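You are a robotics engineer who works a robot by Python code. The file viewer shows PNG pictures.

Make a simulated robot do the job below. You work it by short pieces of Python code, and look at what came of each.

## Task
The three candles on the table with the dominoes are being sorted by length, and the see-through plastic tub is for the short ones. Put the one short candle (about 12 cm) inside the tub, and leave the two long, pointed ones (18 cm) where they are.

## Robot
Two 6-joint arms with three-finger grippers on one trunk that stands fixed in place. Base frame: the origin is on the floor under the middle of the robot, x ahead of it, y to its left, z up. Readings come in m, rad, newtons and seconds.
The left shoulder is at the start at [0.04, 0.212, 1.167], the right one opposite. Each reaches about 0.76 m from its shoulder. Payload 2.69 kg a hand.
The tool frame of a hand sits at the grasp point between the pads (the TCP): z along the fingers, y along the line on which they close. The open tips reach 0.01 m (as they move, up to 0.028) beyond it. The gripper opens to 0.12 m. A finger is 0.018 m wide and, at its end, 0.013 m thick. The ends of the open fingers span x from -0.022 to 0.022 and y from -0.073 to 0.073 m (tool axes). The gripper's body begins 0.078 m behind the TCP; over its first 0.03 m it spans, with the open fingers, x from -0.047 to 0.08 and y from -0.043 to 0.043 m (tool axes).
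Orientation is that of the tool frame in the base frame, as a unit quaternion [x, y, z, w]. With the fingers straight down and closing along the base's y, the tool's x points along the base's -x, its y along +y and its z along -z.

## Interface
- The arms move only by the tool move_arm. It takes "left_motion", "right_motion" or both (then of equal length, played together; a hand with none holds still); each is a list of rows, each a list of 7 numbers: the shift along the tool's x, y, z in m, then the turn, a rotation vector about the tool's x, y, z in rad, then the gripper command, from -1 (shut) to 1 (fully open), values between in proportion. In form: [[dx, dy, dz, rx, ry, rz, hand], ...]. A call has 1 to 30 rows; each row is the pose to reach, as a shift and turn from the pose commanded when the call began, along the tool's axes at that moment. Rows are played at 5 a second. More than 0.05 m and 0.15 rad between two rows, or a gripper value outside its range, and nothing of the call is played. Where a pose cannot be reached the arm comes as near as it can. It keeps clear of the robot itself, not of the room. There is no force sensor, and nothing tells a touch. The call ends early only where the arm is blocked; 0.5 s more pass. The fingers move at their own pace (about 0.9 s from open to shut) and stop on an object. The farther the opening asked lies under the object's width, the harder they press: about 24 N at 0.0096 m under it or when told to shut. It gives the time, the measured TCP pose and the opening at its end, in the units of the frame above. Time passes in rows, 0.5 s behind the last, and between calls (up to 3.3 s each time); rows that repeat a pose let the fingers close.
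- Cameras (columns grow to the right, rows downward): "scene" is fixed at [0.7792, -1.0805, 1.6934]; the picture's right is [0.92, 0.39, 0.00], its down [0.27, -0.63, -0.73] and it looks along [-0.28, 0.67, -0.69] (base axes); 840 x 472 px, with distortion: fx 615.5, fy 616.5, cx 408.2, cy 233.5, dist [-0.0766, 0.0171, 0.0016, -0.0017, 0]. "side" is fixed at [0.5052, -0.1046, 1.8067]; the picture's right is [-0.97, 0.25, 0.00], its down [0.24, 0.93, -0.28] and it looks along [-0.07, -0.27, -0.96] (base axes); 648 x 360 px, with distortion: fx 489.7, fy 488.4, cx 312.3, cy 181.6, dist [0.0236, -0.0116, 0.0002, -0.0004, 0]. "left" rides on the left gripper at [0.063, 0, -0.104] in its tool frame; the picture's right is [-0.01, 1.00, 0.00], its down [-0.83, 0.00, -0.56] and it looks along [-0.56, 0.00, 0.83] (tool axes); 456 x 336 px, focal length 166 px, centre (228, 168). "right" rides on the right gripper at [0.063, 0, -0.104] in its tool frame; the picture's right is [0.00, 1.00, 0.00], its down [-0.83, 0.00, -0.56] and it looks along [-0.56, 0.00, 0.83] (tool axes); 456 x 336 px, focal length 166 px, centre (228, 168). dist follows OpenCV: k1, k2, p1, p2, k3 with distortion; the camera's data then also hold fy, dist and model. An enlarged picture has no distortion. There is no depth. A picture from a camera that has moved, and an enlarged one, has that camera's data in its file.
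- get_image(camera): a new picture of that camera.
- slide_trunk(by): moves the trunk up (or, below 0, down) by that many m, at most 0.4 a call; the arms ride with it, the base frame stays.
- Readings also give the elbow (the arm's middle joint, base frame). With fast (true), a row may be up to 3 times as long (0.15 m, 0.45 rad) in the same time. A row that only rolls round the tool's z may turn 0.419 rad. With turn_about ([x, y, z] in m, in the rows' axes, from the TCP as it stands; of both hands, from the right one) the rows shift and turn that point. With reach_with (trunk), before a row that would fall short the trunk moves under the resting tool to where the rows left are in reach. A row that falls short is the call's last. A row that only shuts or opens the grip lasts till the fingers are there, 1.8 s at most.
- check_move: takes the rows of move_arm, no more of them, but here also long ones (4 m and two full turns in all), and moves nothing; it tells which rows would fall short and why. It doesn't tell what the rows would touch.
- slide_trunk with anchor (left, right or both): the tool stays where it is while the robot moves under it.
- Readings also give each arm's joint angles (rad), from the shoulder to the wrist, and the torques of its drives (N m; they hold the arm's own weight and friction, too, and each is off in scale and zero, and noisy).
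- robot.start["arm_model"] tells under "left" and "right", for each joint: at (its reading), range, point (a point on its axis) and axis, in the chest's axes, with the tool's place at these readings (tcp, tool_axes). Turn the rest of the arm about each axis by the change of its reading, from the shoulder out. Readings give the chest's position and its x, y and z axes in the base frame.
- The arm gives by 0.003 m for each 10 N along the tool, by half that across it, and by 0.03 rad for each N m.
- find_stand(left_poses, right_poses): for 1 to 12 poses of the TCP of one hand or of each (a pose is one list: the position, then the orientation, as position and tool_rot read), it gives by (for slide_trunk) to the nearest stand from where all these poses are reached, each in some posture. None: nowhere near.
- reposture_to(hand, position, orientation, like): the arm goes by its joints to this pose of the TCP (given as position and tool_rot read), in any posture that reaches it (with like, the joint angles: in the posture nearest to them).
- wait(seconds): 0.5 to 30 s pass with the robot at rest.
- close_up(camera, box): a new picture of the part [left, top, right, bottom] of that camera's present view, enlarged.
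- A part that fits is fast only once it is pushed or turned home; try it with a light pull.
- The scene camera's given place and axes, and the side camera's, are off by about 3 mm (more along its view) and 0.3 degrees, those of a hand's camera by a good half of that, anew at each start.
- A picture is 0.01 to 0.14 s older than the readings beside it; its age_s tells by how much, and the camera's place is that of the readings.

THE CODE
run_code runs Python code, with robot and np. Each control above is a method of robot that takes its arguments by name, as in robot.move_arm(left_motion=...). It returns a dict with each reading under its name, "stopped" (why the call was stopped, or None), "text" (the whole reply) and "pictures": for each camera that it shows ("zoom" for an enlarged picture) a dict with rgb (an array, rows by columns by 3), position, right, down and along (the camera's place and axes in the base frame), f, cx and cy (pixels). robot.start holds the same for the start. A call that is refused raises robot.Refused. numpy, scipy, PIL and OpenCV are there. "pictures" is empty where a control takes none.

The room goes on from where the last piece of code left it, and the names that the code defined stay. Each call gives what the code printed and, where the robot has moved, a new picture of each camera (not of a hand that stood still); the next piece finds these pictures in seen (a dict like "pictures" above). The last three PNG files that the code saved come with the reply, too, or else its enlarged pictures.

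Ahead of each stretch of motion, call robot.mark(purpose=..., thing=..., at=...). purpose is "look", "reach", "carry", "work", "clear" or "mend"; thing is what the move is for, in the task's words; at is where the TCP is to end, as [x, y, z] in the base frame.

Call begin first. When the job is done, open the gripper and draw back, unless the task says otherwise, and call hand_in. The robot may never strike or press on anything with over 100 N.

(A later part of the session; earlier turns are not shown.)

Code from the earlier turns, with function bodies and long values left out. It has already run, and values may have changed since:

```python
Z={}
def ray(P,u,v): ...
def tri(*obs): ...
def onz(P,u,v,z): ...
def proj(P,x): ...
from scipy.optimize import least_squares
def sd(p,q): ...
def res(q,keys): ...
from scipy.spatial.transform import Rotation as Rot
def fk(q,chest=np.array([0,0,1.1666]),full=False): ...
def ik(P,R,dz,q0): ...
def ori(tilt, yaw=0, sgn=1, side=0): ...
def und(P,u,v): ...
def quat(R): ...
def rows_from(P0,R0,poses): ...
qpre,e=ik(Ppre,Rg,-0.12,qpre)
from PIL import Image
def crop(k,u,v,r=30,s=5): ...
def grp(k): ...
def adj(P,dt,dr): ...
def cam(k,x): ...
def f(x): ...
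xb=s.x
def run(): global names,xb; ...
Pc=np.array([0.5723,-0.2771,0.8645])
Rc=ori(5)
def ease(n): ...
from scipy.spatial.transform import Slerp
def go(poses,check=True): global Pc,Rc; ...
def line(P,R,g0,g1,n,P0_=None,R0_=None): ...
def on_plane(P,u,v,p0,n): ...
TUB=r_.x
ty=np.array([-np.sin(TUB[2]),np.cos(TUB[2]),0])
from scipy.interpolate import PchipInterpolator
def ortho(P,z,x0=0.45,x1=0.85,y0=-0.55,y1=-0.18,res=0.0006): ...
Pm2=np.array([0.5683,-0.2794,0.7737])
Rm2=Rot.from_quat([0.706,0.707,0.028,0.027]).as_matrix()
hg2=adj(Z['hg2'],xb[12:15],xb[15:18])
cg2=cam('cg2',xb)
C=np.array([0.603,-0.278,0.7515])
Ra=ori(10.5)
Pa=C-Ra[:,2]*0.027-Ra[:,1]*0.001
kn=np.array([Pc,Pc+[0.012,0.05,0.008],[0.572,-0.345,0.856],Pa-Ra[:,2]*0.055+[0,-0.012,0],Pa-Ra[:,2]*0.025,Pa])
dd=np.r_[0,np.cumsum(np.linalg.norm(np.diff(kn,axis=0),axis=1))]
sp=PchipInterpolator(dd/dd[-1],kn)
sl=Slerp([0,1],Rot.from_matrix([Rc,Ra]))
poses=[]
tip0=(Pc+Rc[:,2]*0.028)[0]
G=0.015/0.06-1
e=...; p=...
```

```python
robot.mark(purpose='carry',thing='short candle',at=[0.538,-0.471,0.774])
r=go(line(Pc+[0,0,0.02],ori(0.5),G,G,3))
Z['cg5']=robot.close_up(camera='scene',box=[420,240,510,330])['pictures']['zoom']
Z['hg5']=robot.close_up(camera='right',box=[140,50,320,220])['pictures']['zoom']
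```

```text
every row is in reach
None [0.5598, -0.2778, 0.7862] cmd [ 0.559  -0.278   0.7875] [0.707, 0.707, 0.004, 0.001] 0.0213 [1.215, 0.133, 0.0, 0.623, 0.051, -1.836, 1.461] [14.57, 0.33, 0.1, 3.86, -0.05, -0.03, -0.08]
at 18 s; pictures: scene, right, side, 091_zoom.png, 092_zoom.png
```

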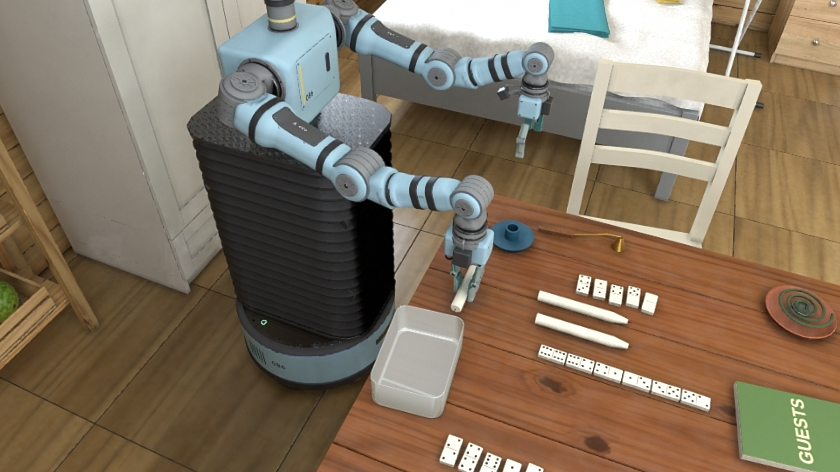

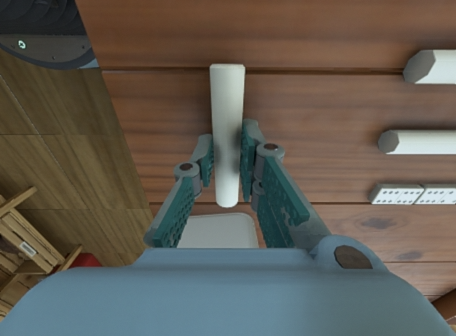

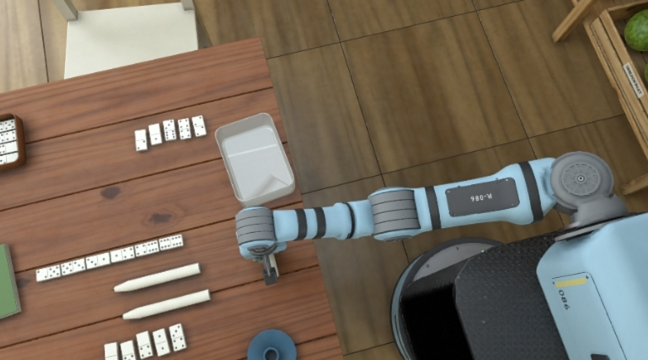

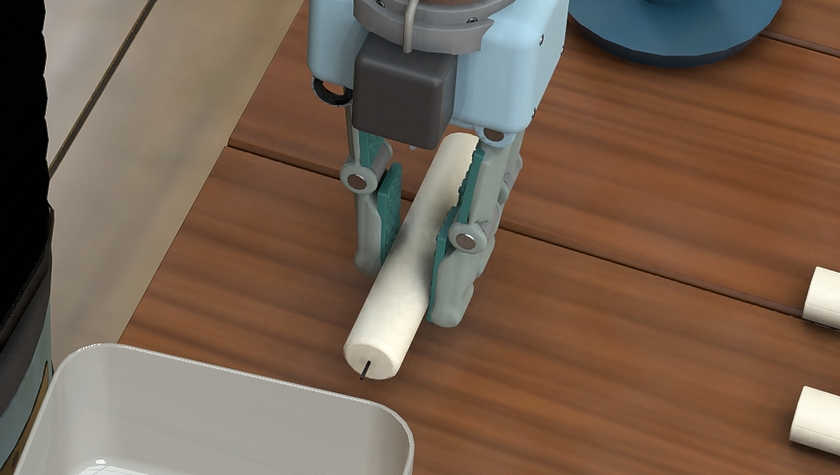

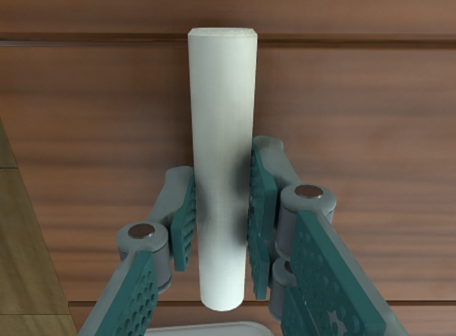

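```python
Cin=np.array([0.0,0.001,0.0162])
tx=np.array([np.cos(TUB[2]),np.sin(TUB[2]),0])
Rt=ori(8.7,6)
Ct=np.array([TUB[0],TUB[1],0.759])+ty*0.011-tx*0.005
Pt=Ct-Rt@Cin
print(Pt,ik(Pt,Rt,-0.12,qpre))
Pup=Pt+np.array([0,0,0.07])
kn=np.array([Pc,Pc+[0.002,0,0.03],Pc+[0.001,-0.016,0.063],Pc+[-0.005,-0.06,0.076],Pup+[0.008,0.05,0.016],Pup])
dd=np.r_[0,np.cumsum(np.linalg.norm(np.diff(kn,axis=0),axis=1))];sp=PchipInterpolator(dd/dd[-1],kn)
sl=Slerp([0,1],Rot.from_matrix([Rc,Rt]))
poses=[(sp(s_),sl(np.clip((s_-0.1)/0.85,0,1)).as_matrix(),G) for s_ in ease(14)]
for p,R,g in poses:
    q,e=ik(p,R,-0.12,qpre);print(p.round(3),q.round(2),round(e,4))
robot.mark(purpose='carry',thing='short candle',at=Pt.round(4).tolist())
r=go(poses)
Z['ct2']=robot.close_up(camera='scene',box=[345,270,495,425])['pictures']['zoom']
Z['ht2']=robot.close_up(camera='right',box=[100,5,350,245])['pictures']['zoom']
```

```text
[ 0.53319256 -0.46663134  0.77486234] (array([ 1.21252965,  0.52066833,  0.        ,  0.46777764,  0.25915207,
       -1.59421667,  1.00729448]), np.float64(2.5679328453801875e-10))
[ 0.559 -0.278  0.791] [ 1.22  0.13  0.    0.63  0.05 -1.84  1.46] 0.0
[ 0.56  -0.278  0.801] [ 1.24  0.13  0.    0.63  0.05 -1.86  1.46] 0.0
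[ 0.561 -0.278  0.817] [ 1.26  0.13  0.    0.64  0.04 -1.89  1.46] 0.0
[ 0.561 -0.283  0.837] [ 1.28  0.14  0.    0.68  0.05 -1.94  1.44] 0.0
[ 0.56  -0.297  0.853] [ 1.3   0.17  0.    0.71  0.06 -1.97  1.4 ] 0.0
[ 0.557 -0.321  0.861] [ 1.3   0.23  0.    0.73  0.08 -1.98  1.35] 0.0
[ 0.553 -0.348  0.863] [ 1.3   0.28  0.    0.75  0.11 -1.98  1.3 ] 0.0
[ 0.548 -0.374  0.863] [ 1.29  0.34  0.    0.75  0.14 -1.96  1.24] 0.0
[ 0.544 -0.399  0.862] [ 1.29  0.4   0.    0.73  0.17 -1.94  1.19] 0.0
[ 0.541 -0.421  0.86 ] [ 1.29  0.44  0.    0.7   0.19 -1.9   1.14] 0.0
[ 0.538 -0.44   0.856] [ 1.3   0.48  0.    0.66  0.21 -1.86  1.09] 0.0
[ 0.535 -0.454  0.85 ] [ 1.3   0.51  0.    0.62  0.22 -1.82  1.05] 0.0
[ 0.534 -0.463  0.846] [ 1.32  0.52  0.    0.56  0.21 -1.78  1.02] 0.0
[ 0.533 -0.467  0.845] [ 1.33  0.53  0.    0.53  0.21 -1.76  1.01] 0.0
every row is in reach
None [0.5328, -0.4676, 0.845] cmd [ 0.5332 -0.4666  0.8449] [0.667, 0.741, 0.056, 0.051] 0.0213 [1.316, 0.532, 0.0, 0.559, 0.222, -1.775, 1.019] [12.92, 1.33, -0.05, 3.71, 0.13, 0.05, -0.01]
at 21 s; pictures: scene, right, side, 096_zoom.png, 097_zoom.png
```

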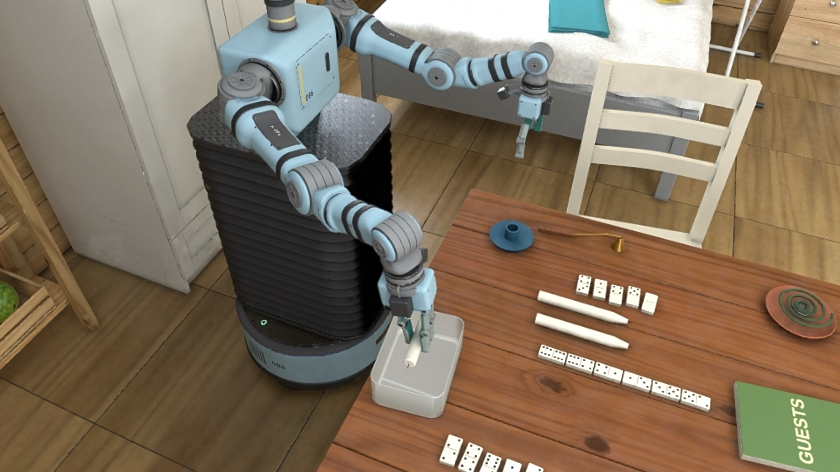

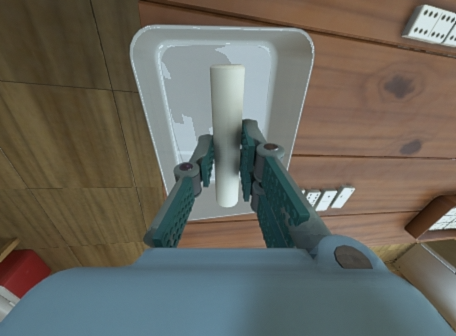

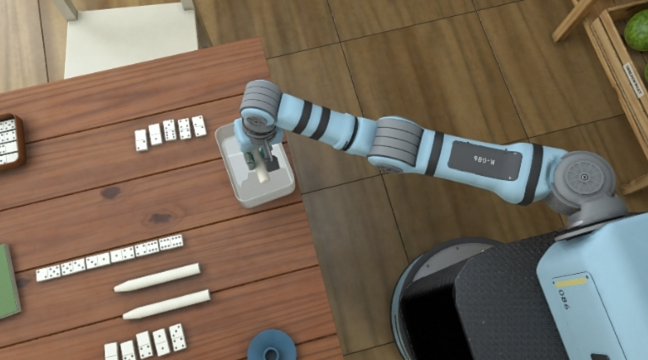

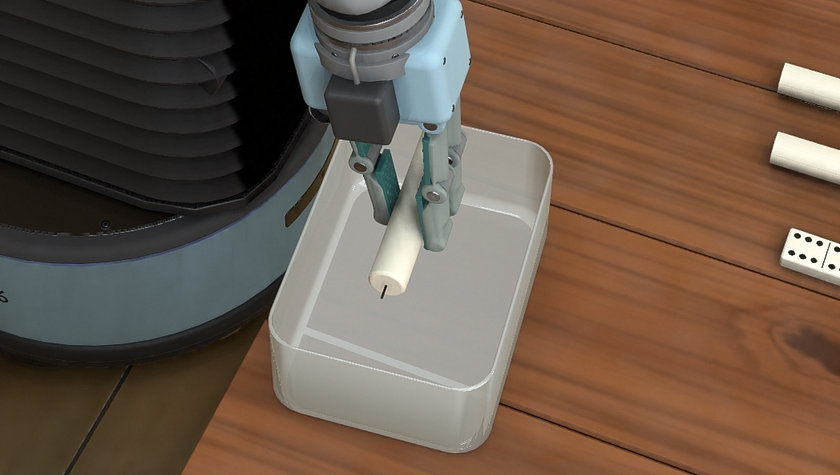

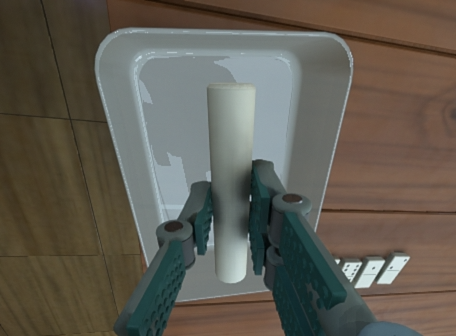

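```python
ht2=adj(Z['ht2'],xb[12:15],xb[15:18])
def intub(p): d=p-np.r_[TUB[:2],0];return np.array([d@tx,d@ty]).round(4)
print('rim',[intub(onz(ht2,u,v,TUB[6])) for u,v in [(225,30),(108,130),(341,120),(230,296)]])
print('floor',[intub(onz(ht2,u,v,0.743)) for u,v in [(215,57),(148,130),(288,130)]])
print('candle ends',intub(Ct+Rt[:,0]*0.058),intub(Ct-Rt[:,0]*0.067))
robot.mark(purpose='carry',thing='short candle',at=Pt.round(4).tolist())
r=go(line(Pt,Rt,G,G,7))
Z['ct3']=robot.close_up(camera='scene',box=[345,270,495,425])['pictures']['zoom']
Z['ht3']=robot.close_up(camera='right',box=[80,5,370,255])['pictures']['zoom']
```

```text
rim [array([-0.0055,  0.0904]), array([-0.0685,  0.049 ]), array([0.0634, 0.0505]), array([-0.0043, -0.0933])]
floor [array([-0.0043,  0.0834]), array([-0.0597,  0.0362]), array([0.0571, 0.0327])]
candle ends [-0.0048  0.069 ] [-0.0052 -0.056 ]
every row is in reach
None [0.5337, -0.4657, 0.7738] cmd [ 0.5332 -0.4666  0.7749] [0.667, 0.741, 0.056, 0.051] 0.0213 [1.199, 0.522, 0.0, 0.496, 0.269, -1.607, 1.016] [13.11, 2.04, 0.06, 3.61, 0.15, 0.21, -0.13]
at 23 s; pictures: scene, right, side, 101_zoom.png, 102_zoom.png
```

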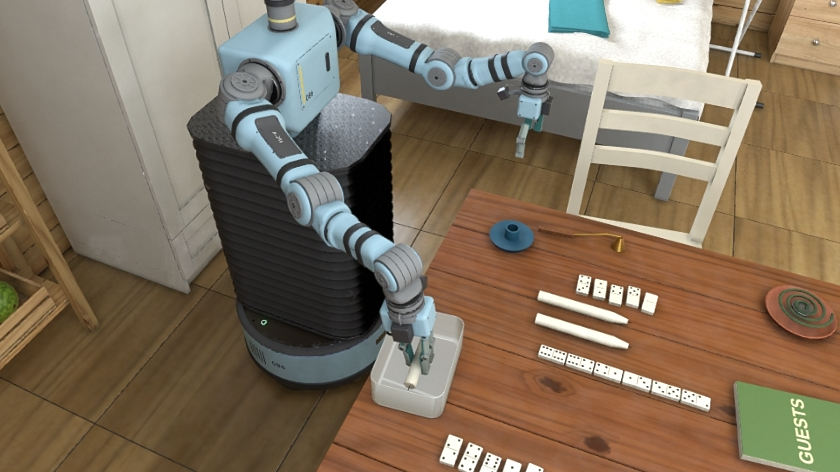

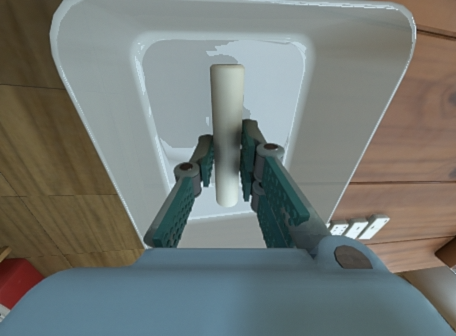

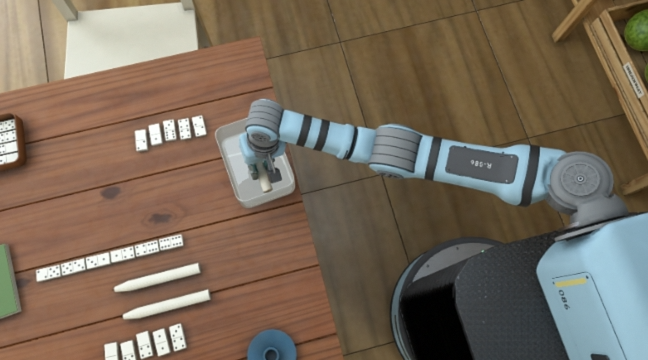

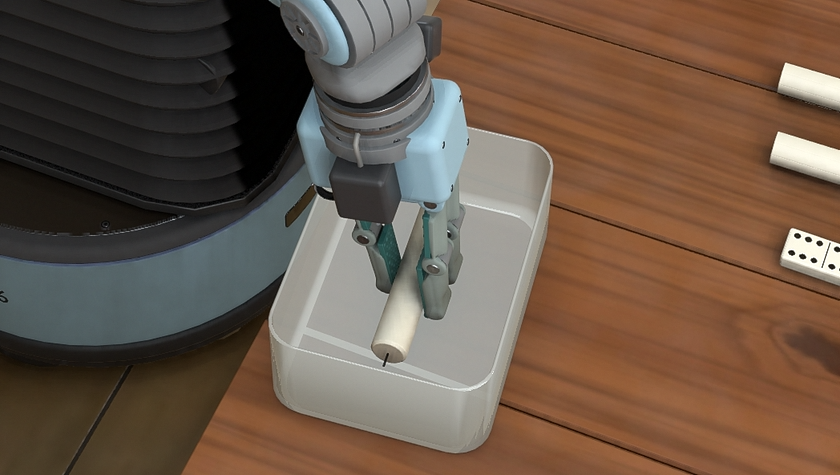

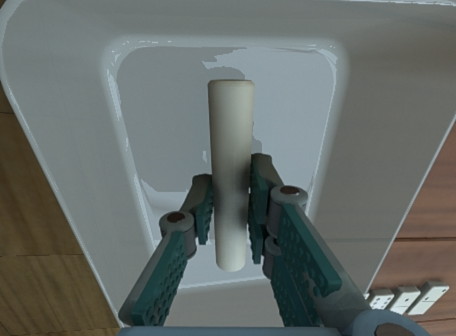

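```python
Pe=Pc+np.array([-0.012,0,0.135])
poses=[(Pc.copy(),Rt,-0.58),(Pc.copy(),Rt,-0.38)]
for s_ in ease(10):
    p=Pc+np.array([-0.012*s_**2,0,0.135*s_])
    poses.append((p,Rt,-0.38 if p[2]<0.86 else min(1,-0.38+(p[2]-0.855)*28)))
for p,R,g in poses:
    q,e=ik(p,R,-0.12,qpre);print(p.round(3),q.round(2),round(e,4),round(g,2))
robot.mark(purpose='clear',thing='short candle',at=Pe.round(4).tolist())
r=go(poses)
Z['ct4']=robot.close_up(camera='scene',box=[345,270,495,425])['pictures']['zoom']
Z['ht4']=robot.close_up(camera='right',box=[130,10,330,200])['pictures']['zoom']
```

```text
[ 0.533 -0.467  0.775] [ 1.21  0.52  0.    0.47  0.26 -1.59  1.01] 0.0 -0.58
[ 0.533 -0.467  0.775] [ 1.21  0.52  0.    0.47  0.26 -1.59  1.01] 0.0 -0.38
[ 0.533 -0.467  0.779] [ 1.21  0.52  0.    0.48  0.26 -1.61  1.01] 0.0 -0.38
[ 0.533 -0.467  0.789] [ 1.22  0.52  0.    0.5   0.26 -1.64  1.01] 0.0 -0.38
[ 0.533 -0.467  0.804] [ 1.24  0.53  0.    0.54  0.25 -1.69  1.02] 0.0 -0.38
[ 0.532 -0.467  0.822] [ 1.26  0.53  0.    0.57  0.24 -1.74  1.02] 0.0 -0.38
[ 0.53  -0.467  0.842] [ 1.29  0.53  0.    0.59  0.23 -1.79  1.02] 0.0 -0.38
[ 0.528 -0.467  0.862] [ 1.33  0.54  0.    0.61  0.22 -1.84  1.02] 0.0 -0.17
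[ 0.526 -0.467  0.881] [ 1.36  0.54  0.    0.62  0.2  -1.88  1.02] 0.0 0.34
[ 0.524 -0.467  0.896] [ 1.4   0.54  0.    0.62  0.19 -1.91  1.02] 0.0 0.76
[ 0.522 -0.467  0.906] [ 1.42  0.54  0.    0.62  0.18 -1.93  1.01] 0.0 1
[ 0.521 -0.467  0.91 ] [ 1.43  0.54  0.    0.62  0.18 -1.94  1.01] 0.0 1
every row is in reach
None [0.521, -0.4662, 0.9097] cmd [ 0.5212 -0.4666  0.9099] [0.667, 0.741, 0.057, 0.052] 0.1194 [1.419, 0.541, 0.0, 0.641, 0.183, -1.951, 1.018] [13.19, 0.7, -0.01, 3.39, 0.1, 0.15, -0.1]
at 27 s; pictures: scene, right, side, 106_zoom.png, 107_zoom.png
```

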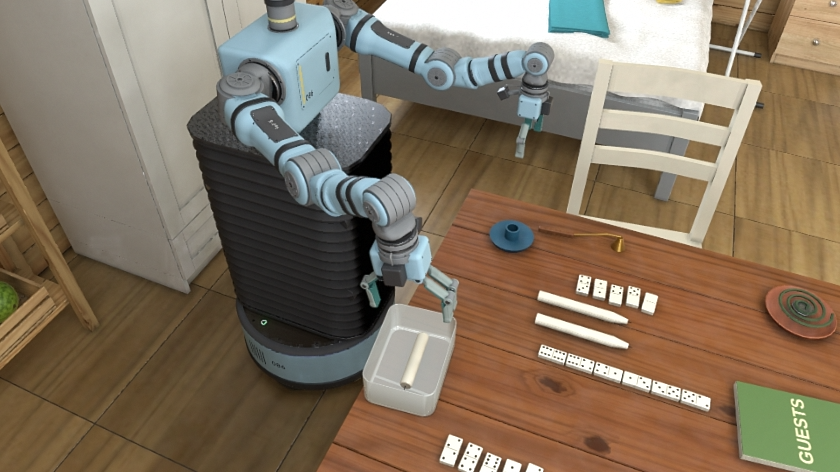

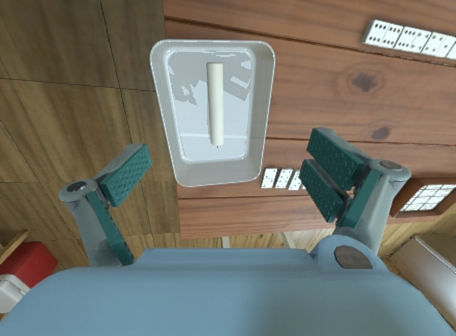

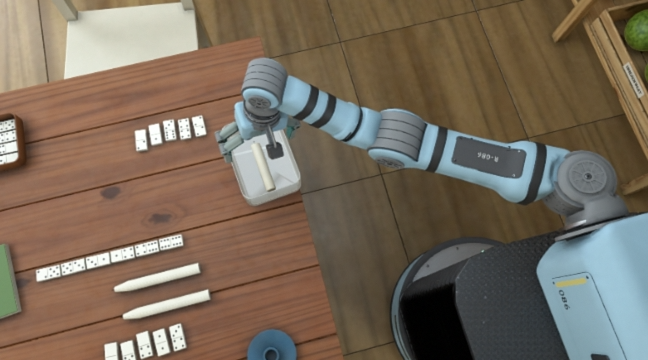

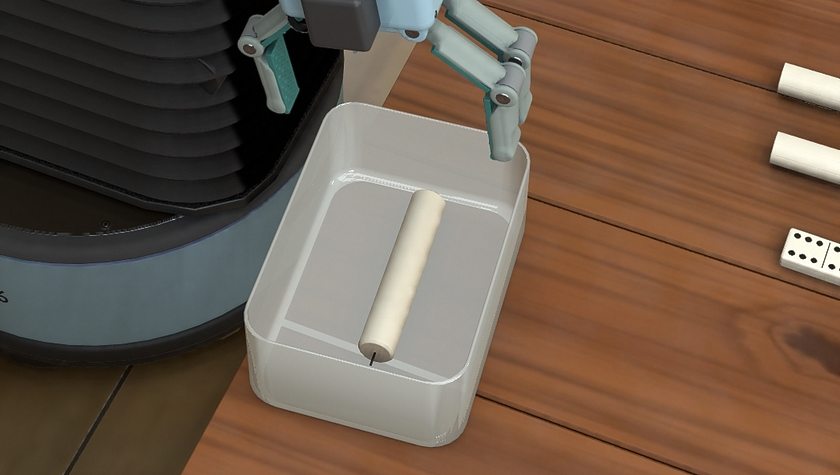

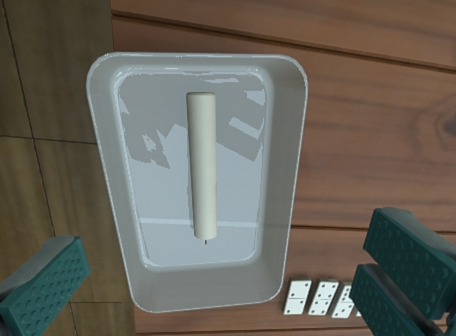

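```python
ht4=adj(Z['ht4'],xb[12:15],xb[15:18]);ct4=cam('ct4',xb)
pts=[(ht4,u,v) for u,v in [(200,54),(110,53),(88,78),(108,185),(133,298),(150,312),(210,307),(265,301),(283,283),(296,180),(307,82),(288,57)]]+[(ct4,u,v) for u,v in [(350,103),(327,115),(285,215),(245,315),(262,341),(350,362),(440,381),(465,365),(497,260),(529,162)]]
s=least_squares(lambda q:[sd(onz(P,u,v,TUB[6]),np.r_[q,TUB[3:6]]) for P,u,v in pts],TUB[:3]);print(s.x.round(4),'shift',(s.x[:2]-TUB[:2]).round(4),'turn deg',np.degrees(s.x[2]-TUB[2]).round(1),np.std(s.fun))
print('wick tip',tri((ht4,206,244),(ct4,371,365)),'butt',tri((ht4,201,95),(ct4,429,205)))
now=robot.get_image(camera='scene')['pictures']['scene']['rgb'];now2=robot.get_image(camera='side')['pictures']['side']['rgb']
a=np.asarray(robot.start['pictures']['scene']['rgb']).astype(int);b=np.asarray(robot.start['pictures']['side']['rgb']).astype(int)
d1=np.clip(np.abs(a-now)*2,0,255).astype('u1');d2=np.clip(np.abs(b-now2)*2,0,255).astype('u1')
Image.fromarray(np.vstack([d1,np.pad(d2,((0,0),(0,192),(0,0)))])).save('diff.png')
```

```text
[ 0.5279 -0.4785  0.1108] shift [-0.0148 -0.0018] turn deg 0.2 0.0013708237426046672
wick tip (array([ 0.5373, -0.532 ,  0.7547]), [0.0022, 0.0022]) butt (array([ 0.5243, -0.409 ,  0.7494]), [0.0012, 0.0012])
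at 27 s; pictures: diff.png
```

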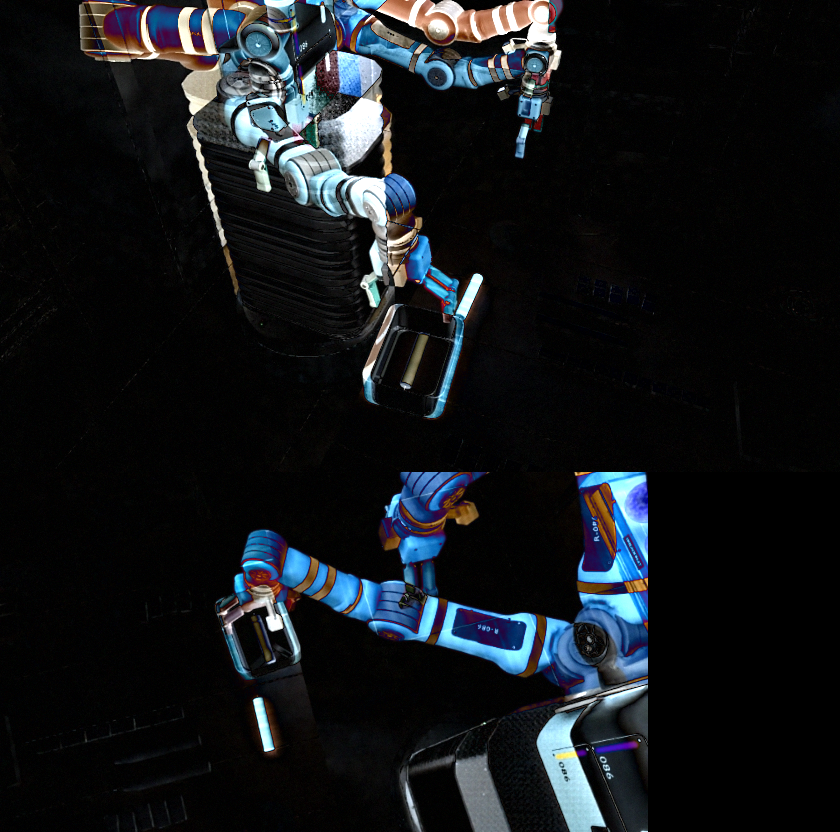

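Request:
hand_in()

```text
Handed in.
```

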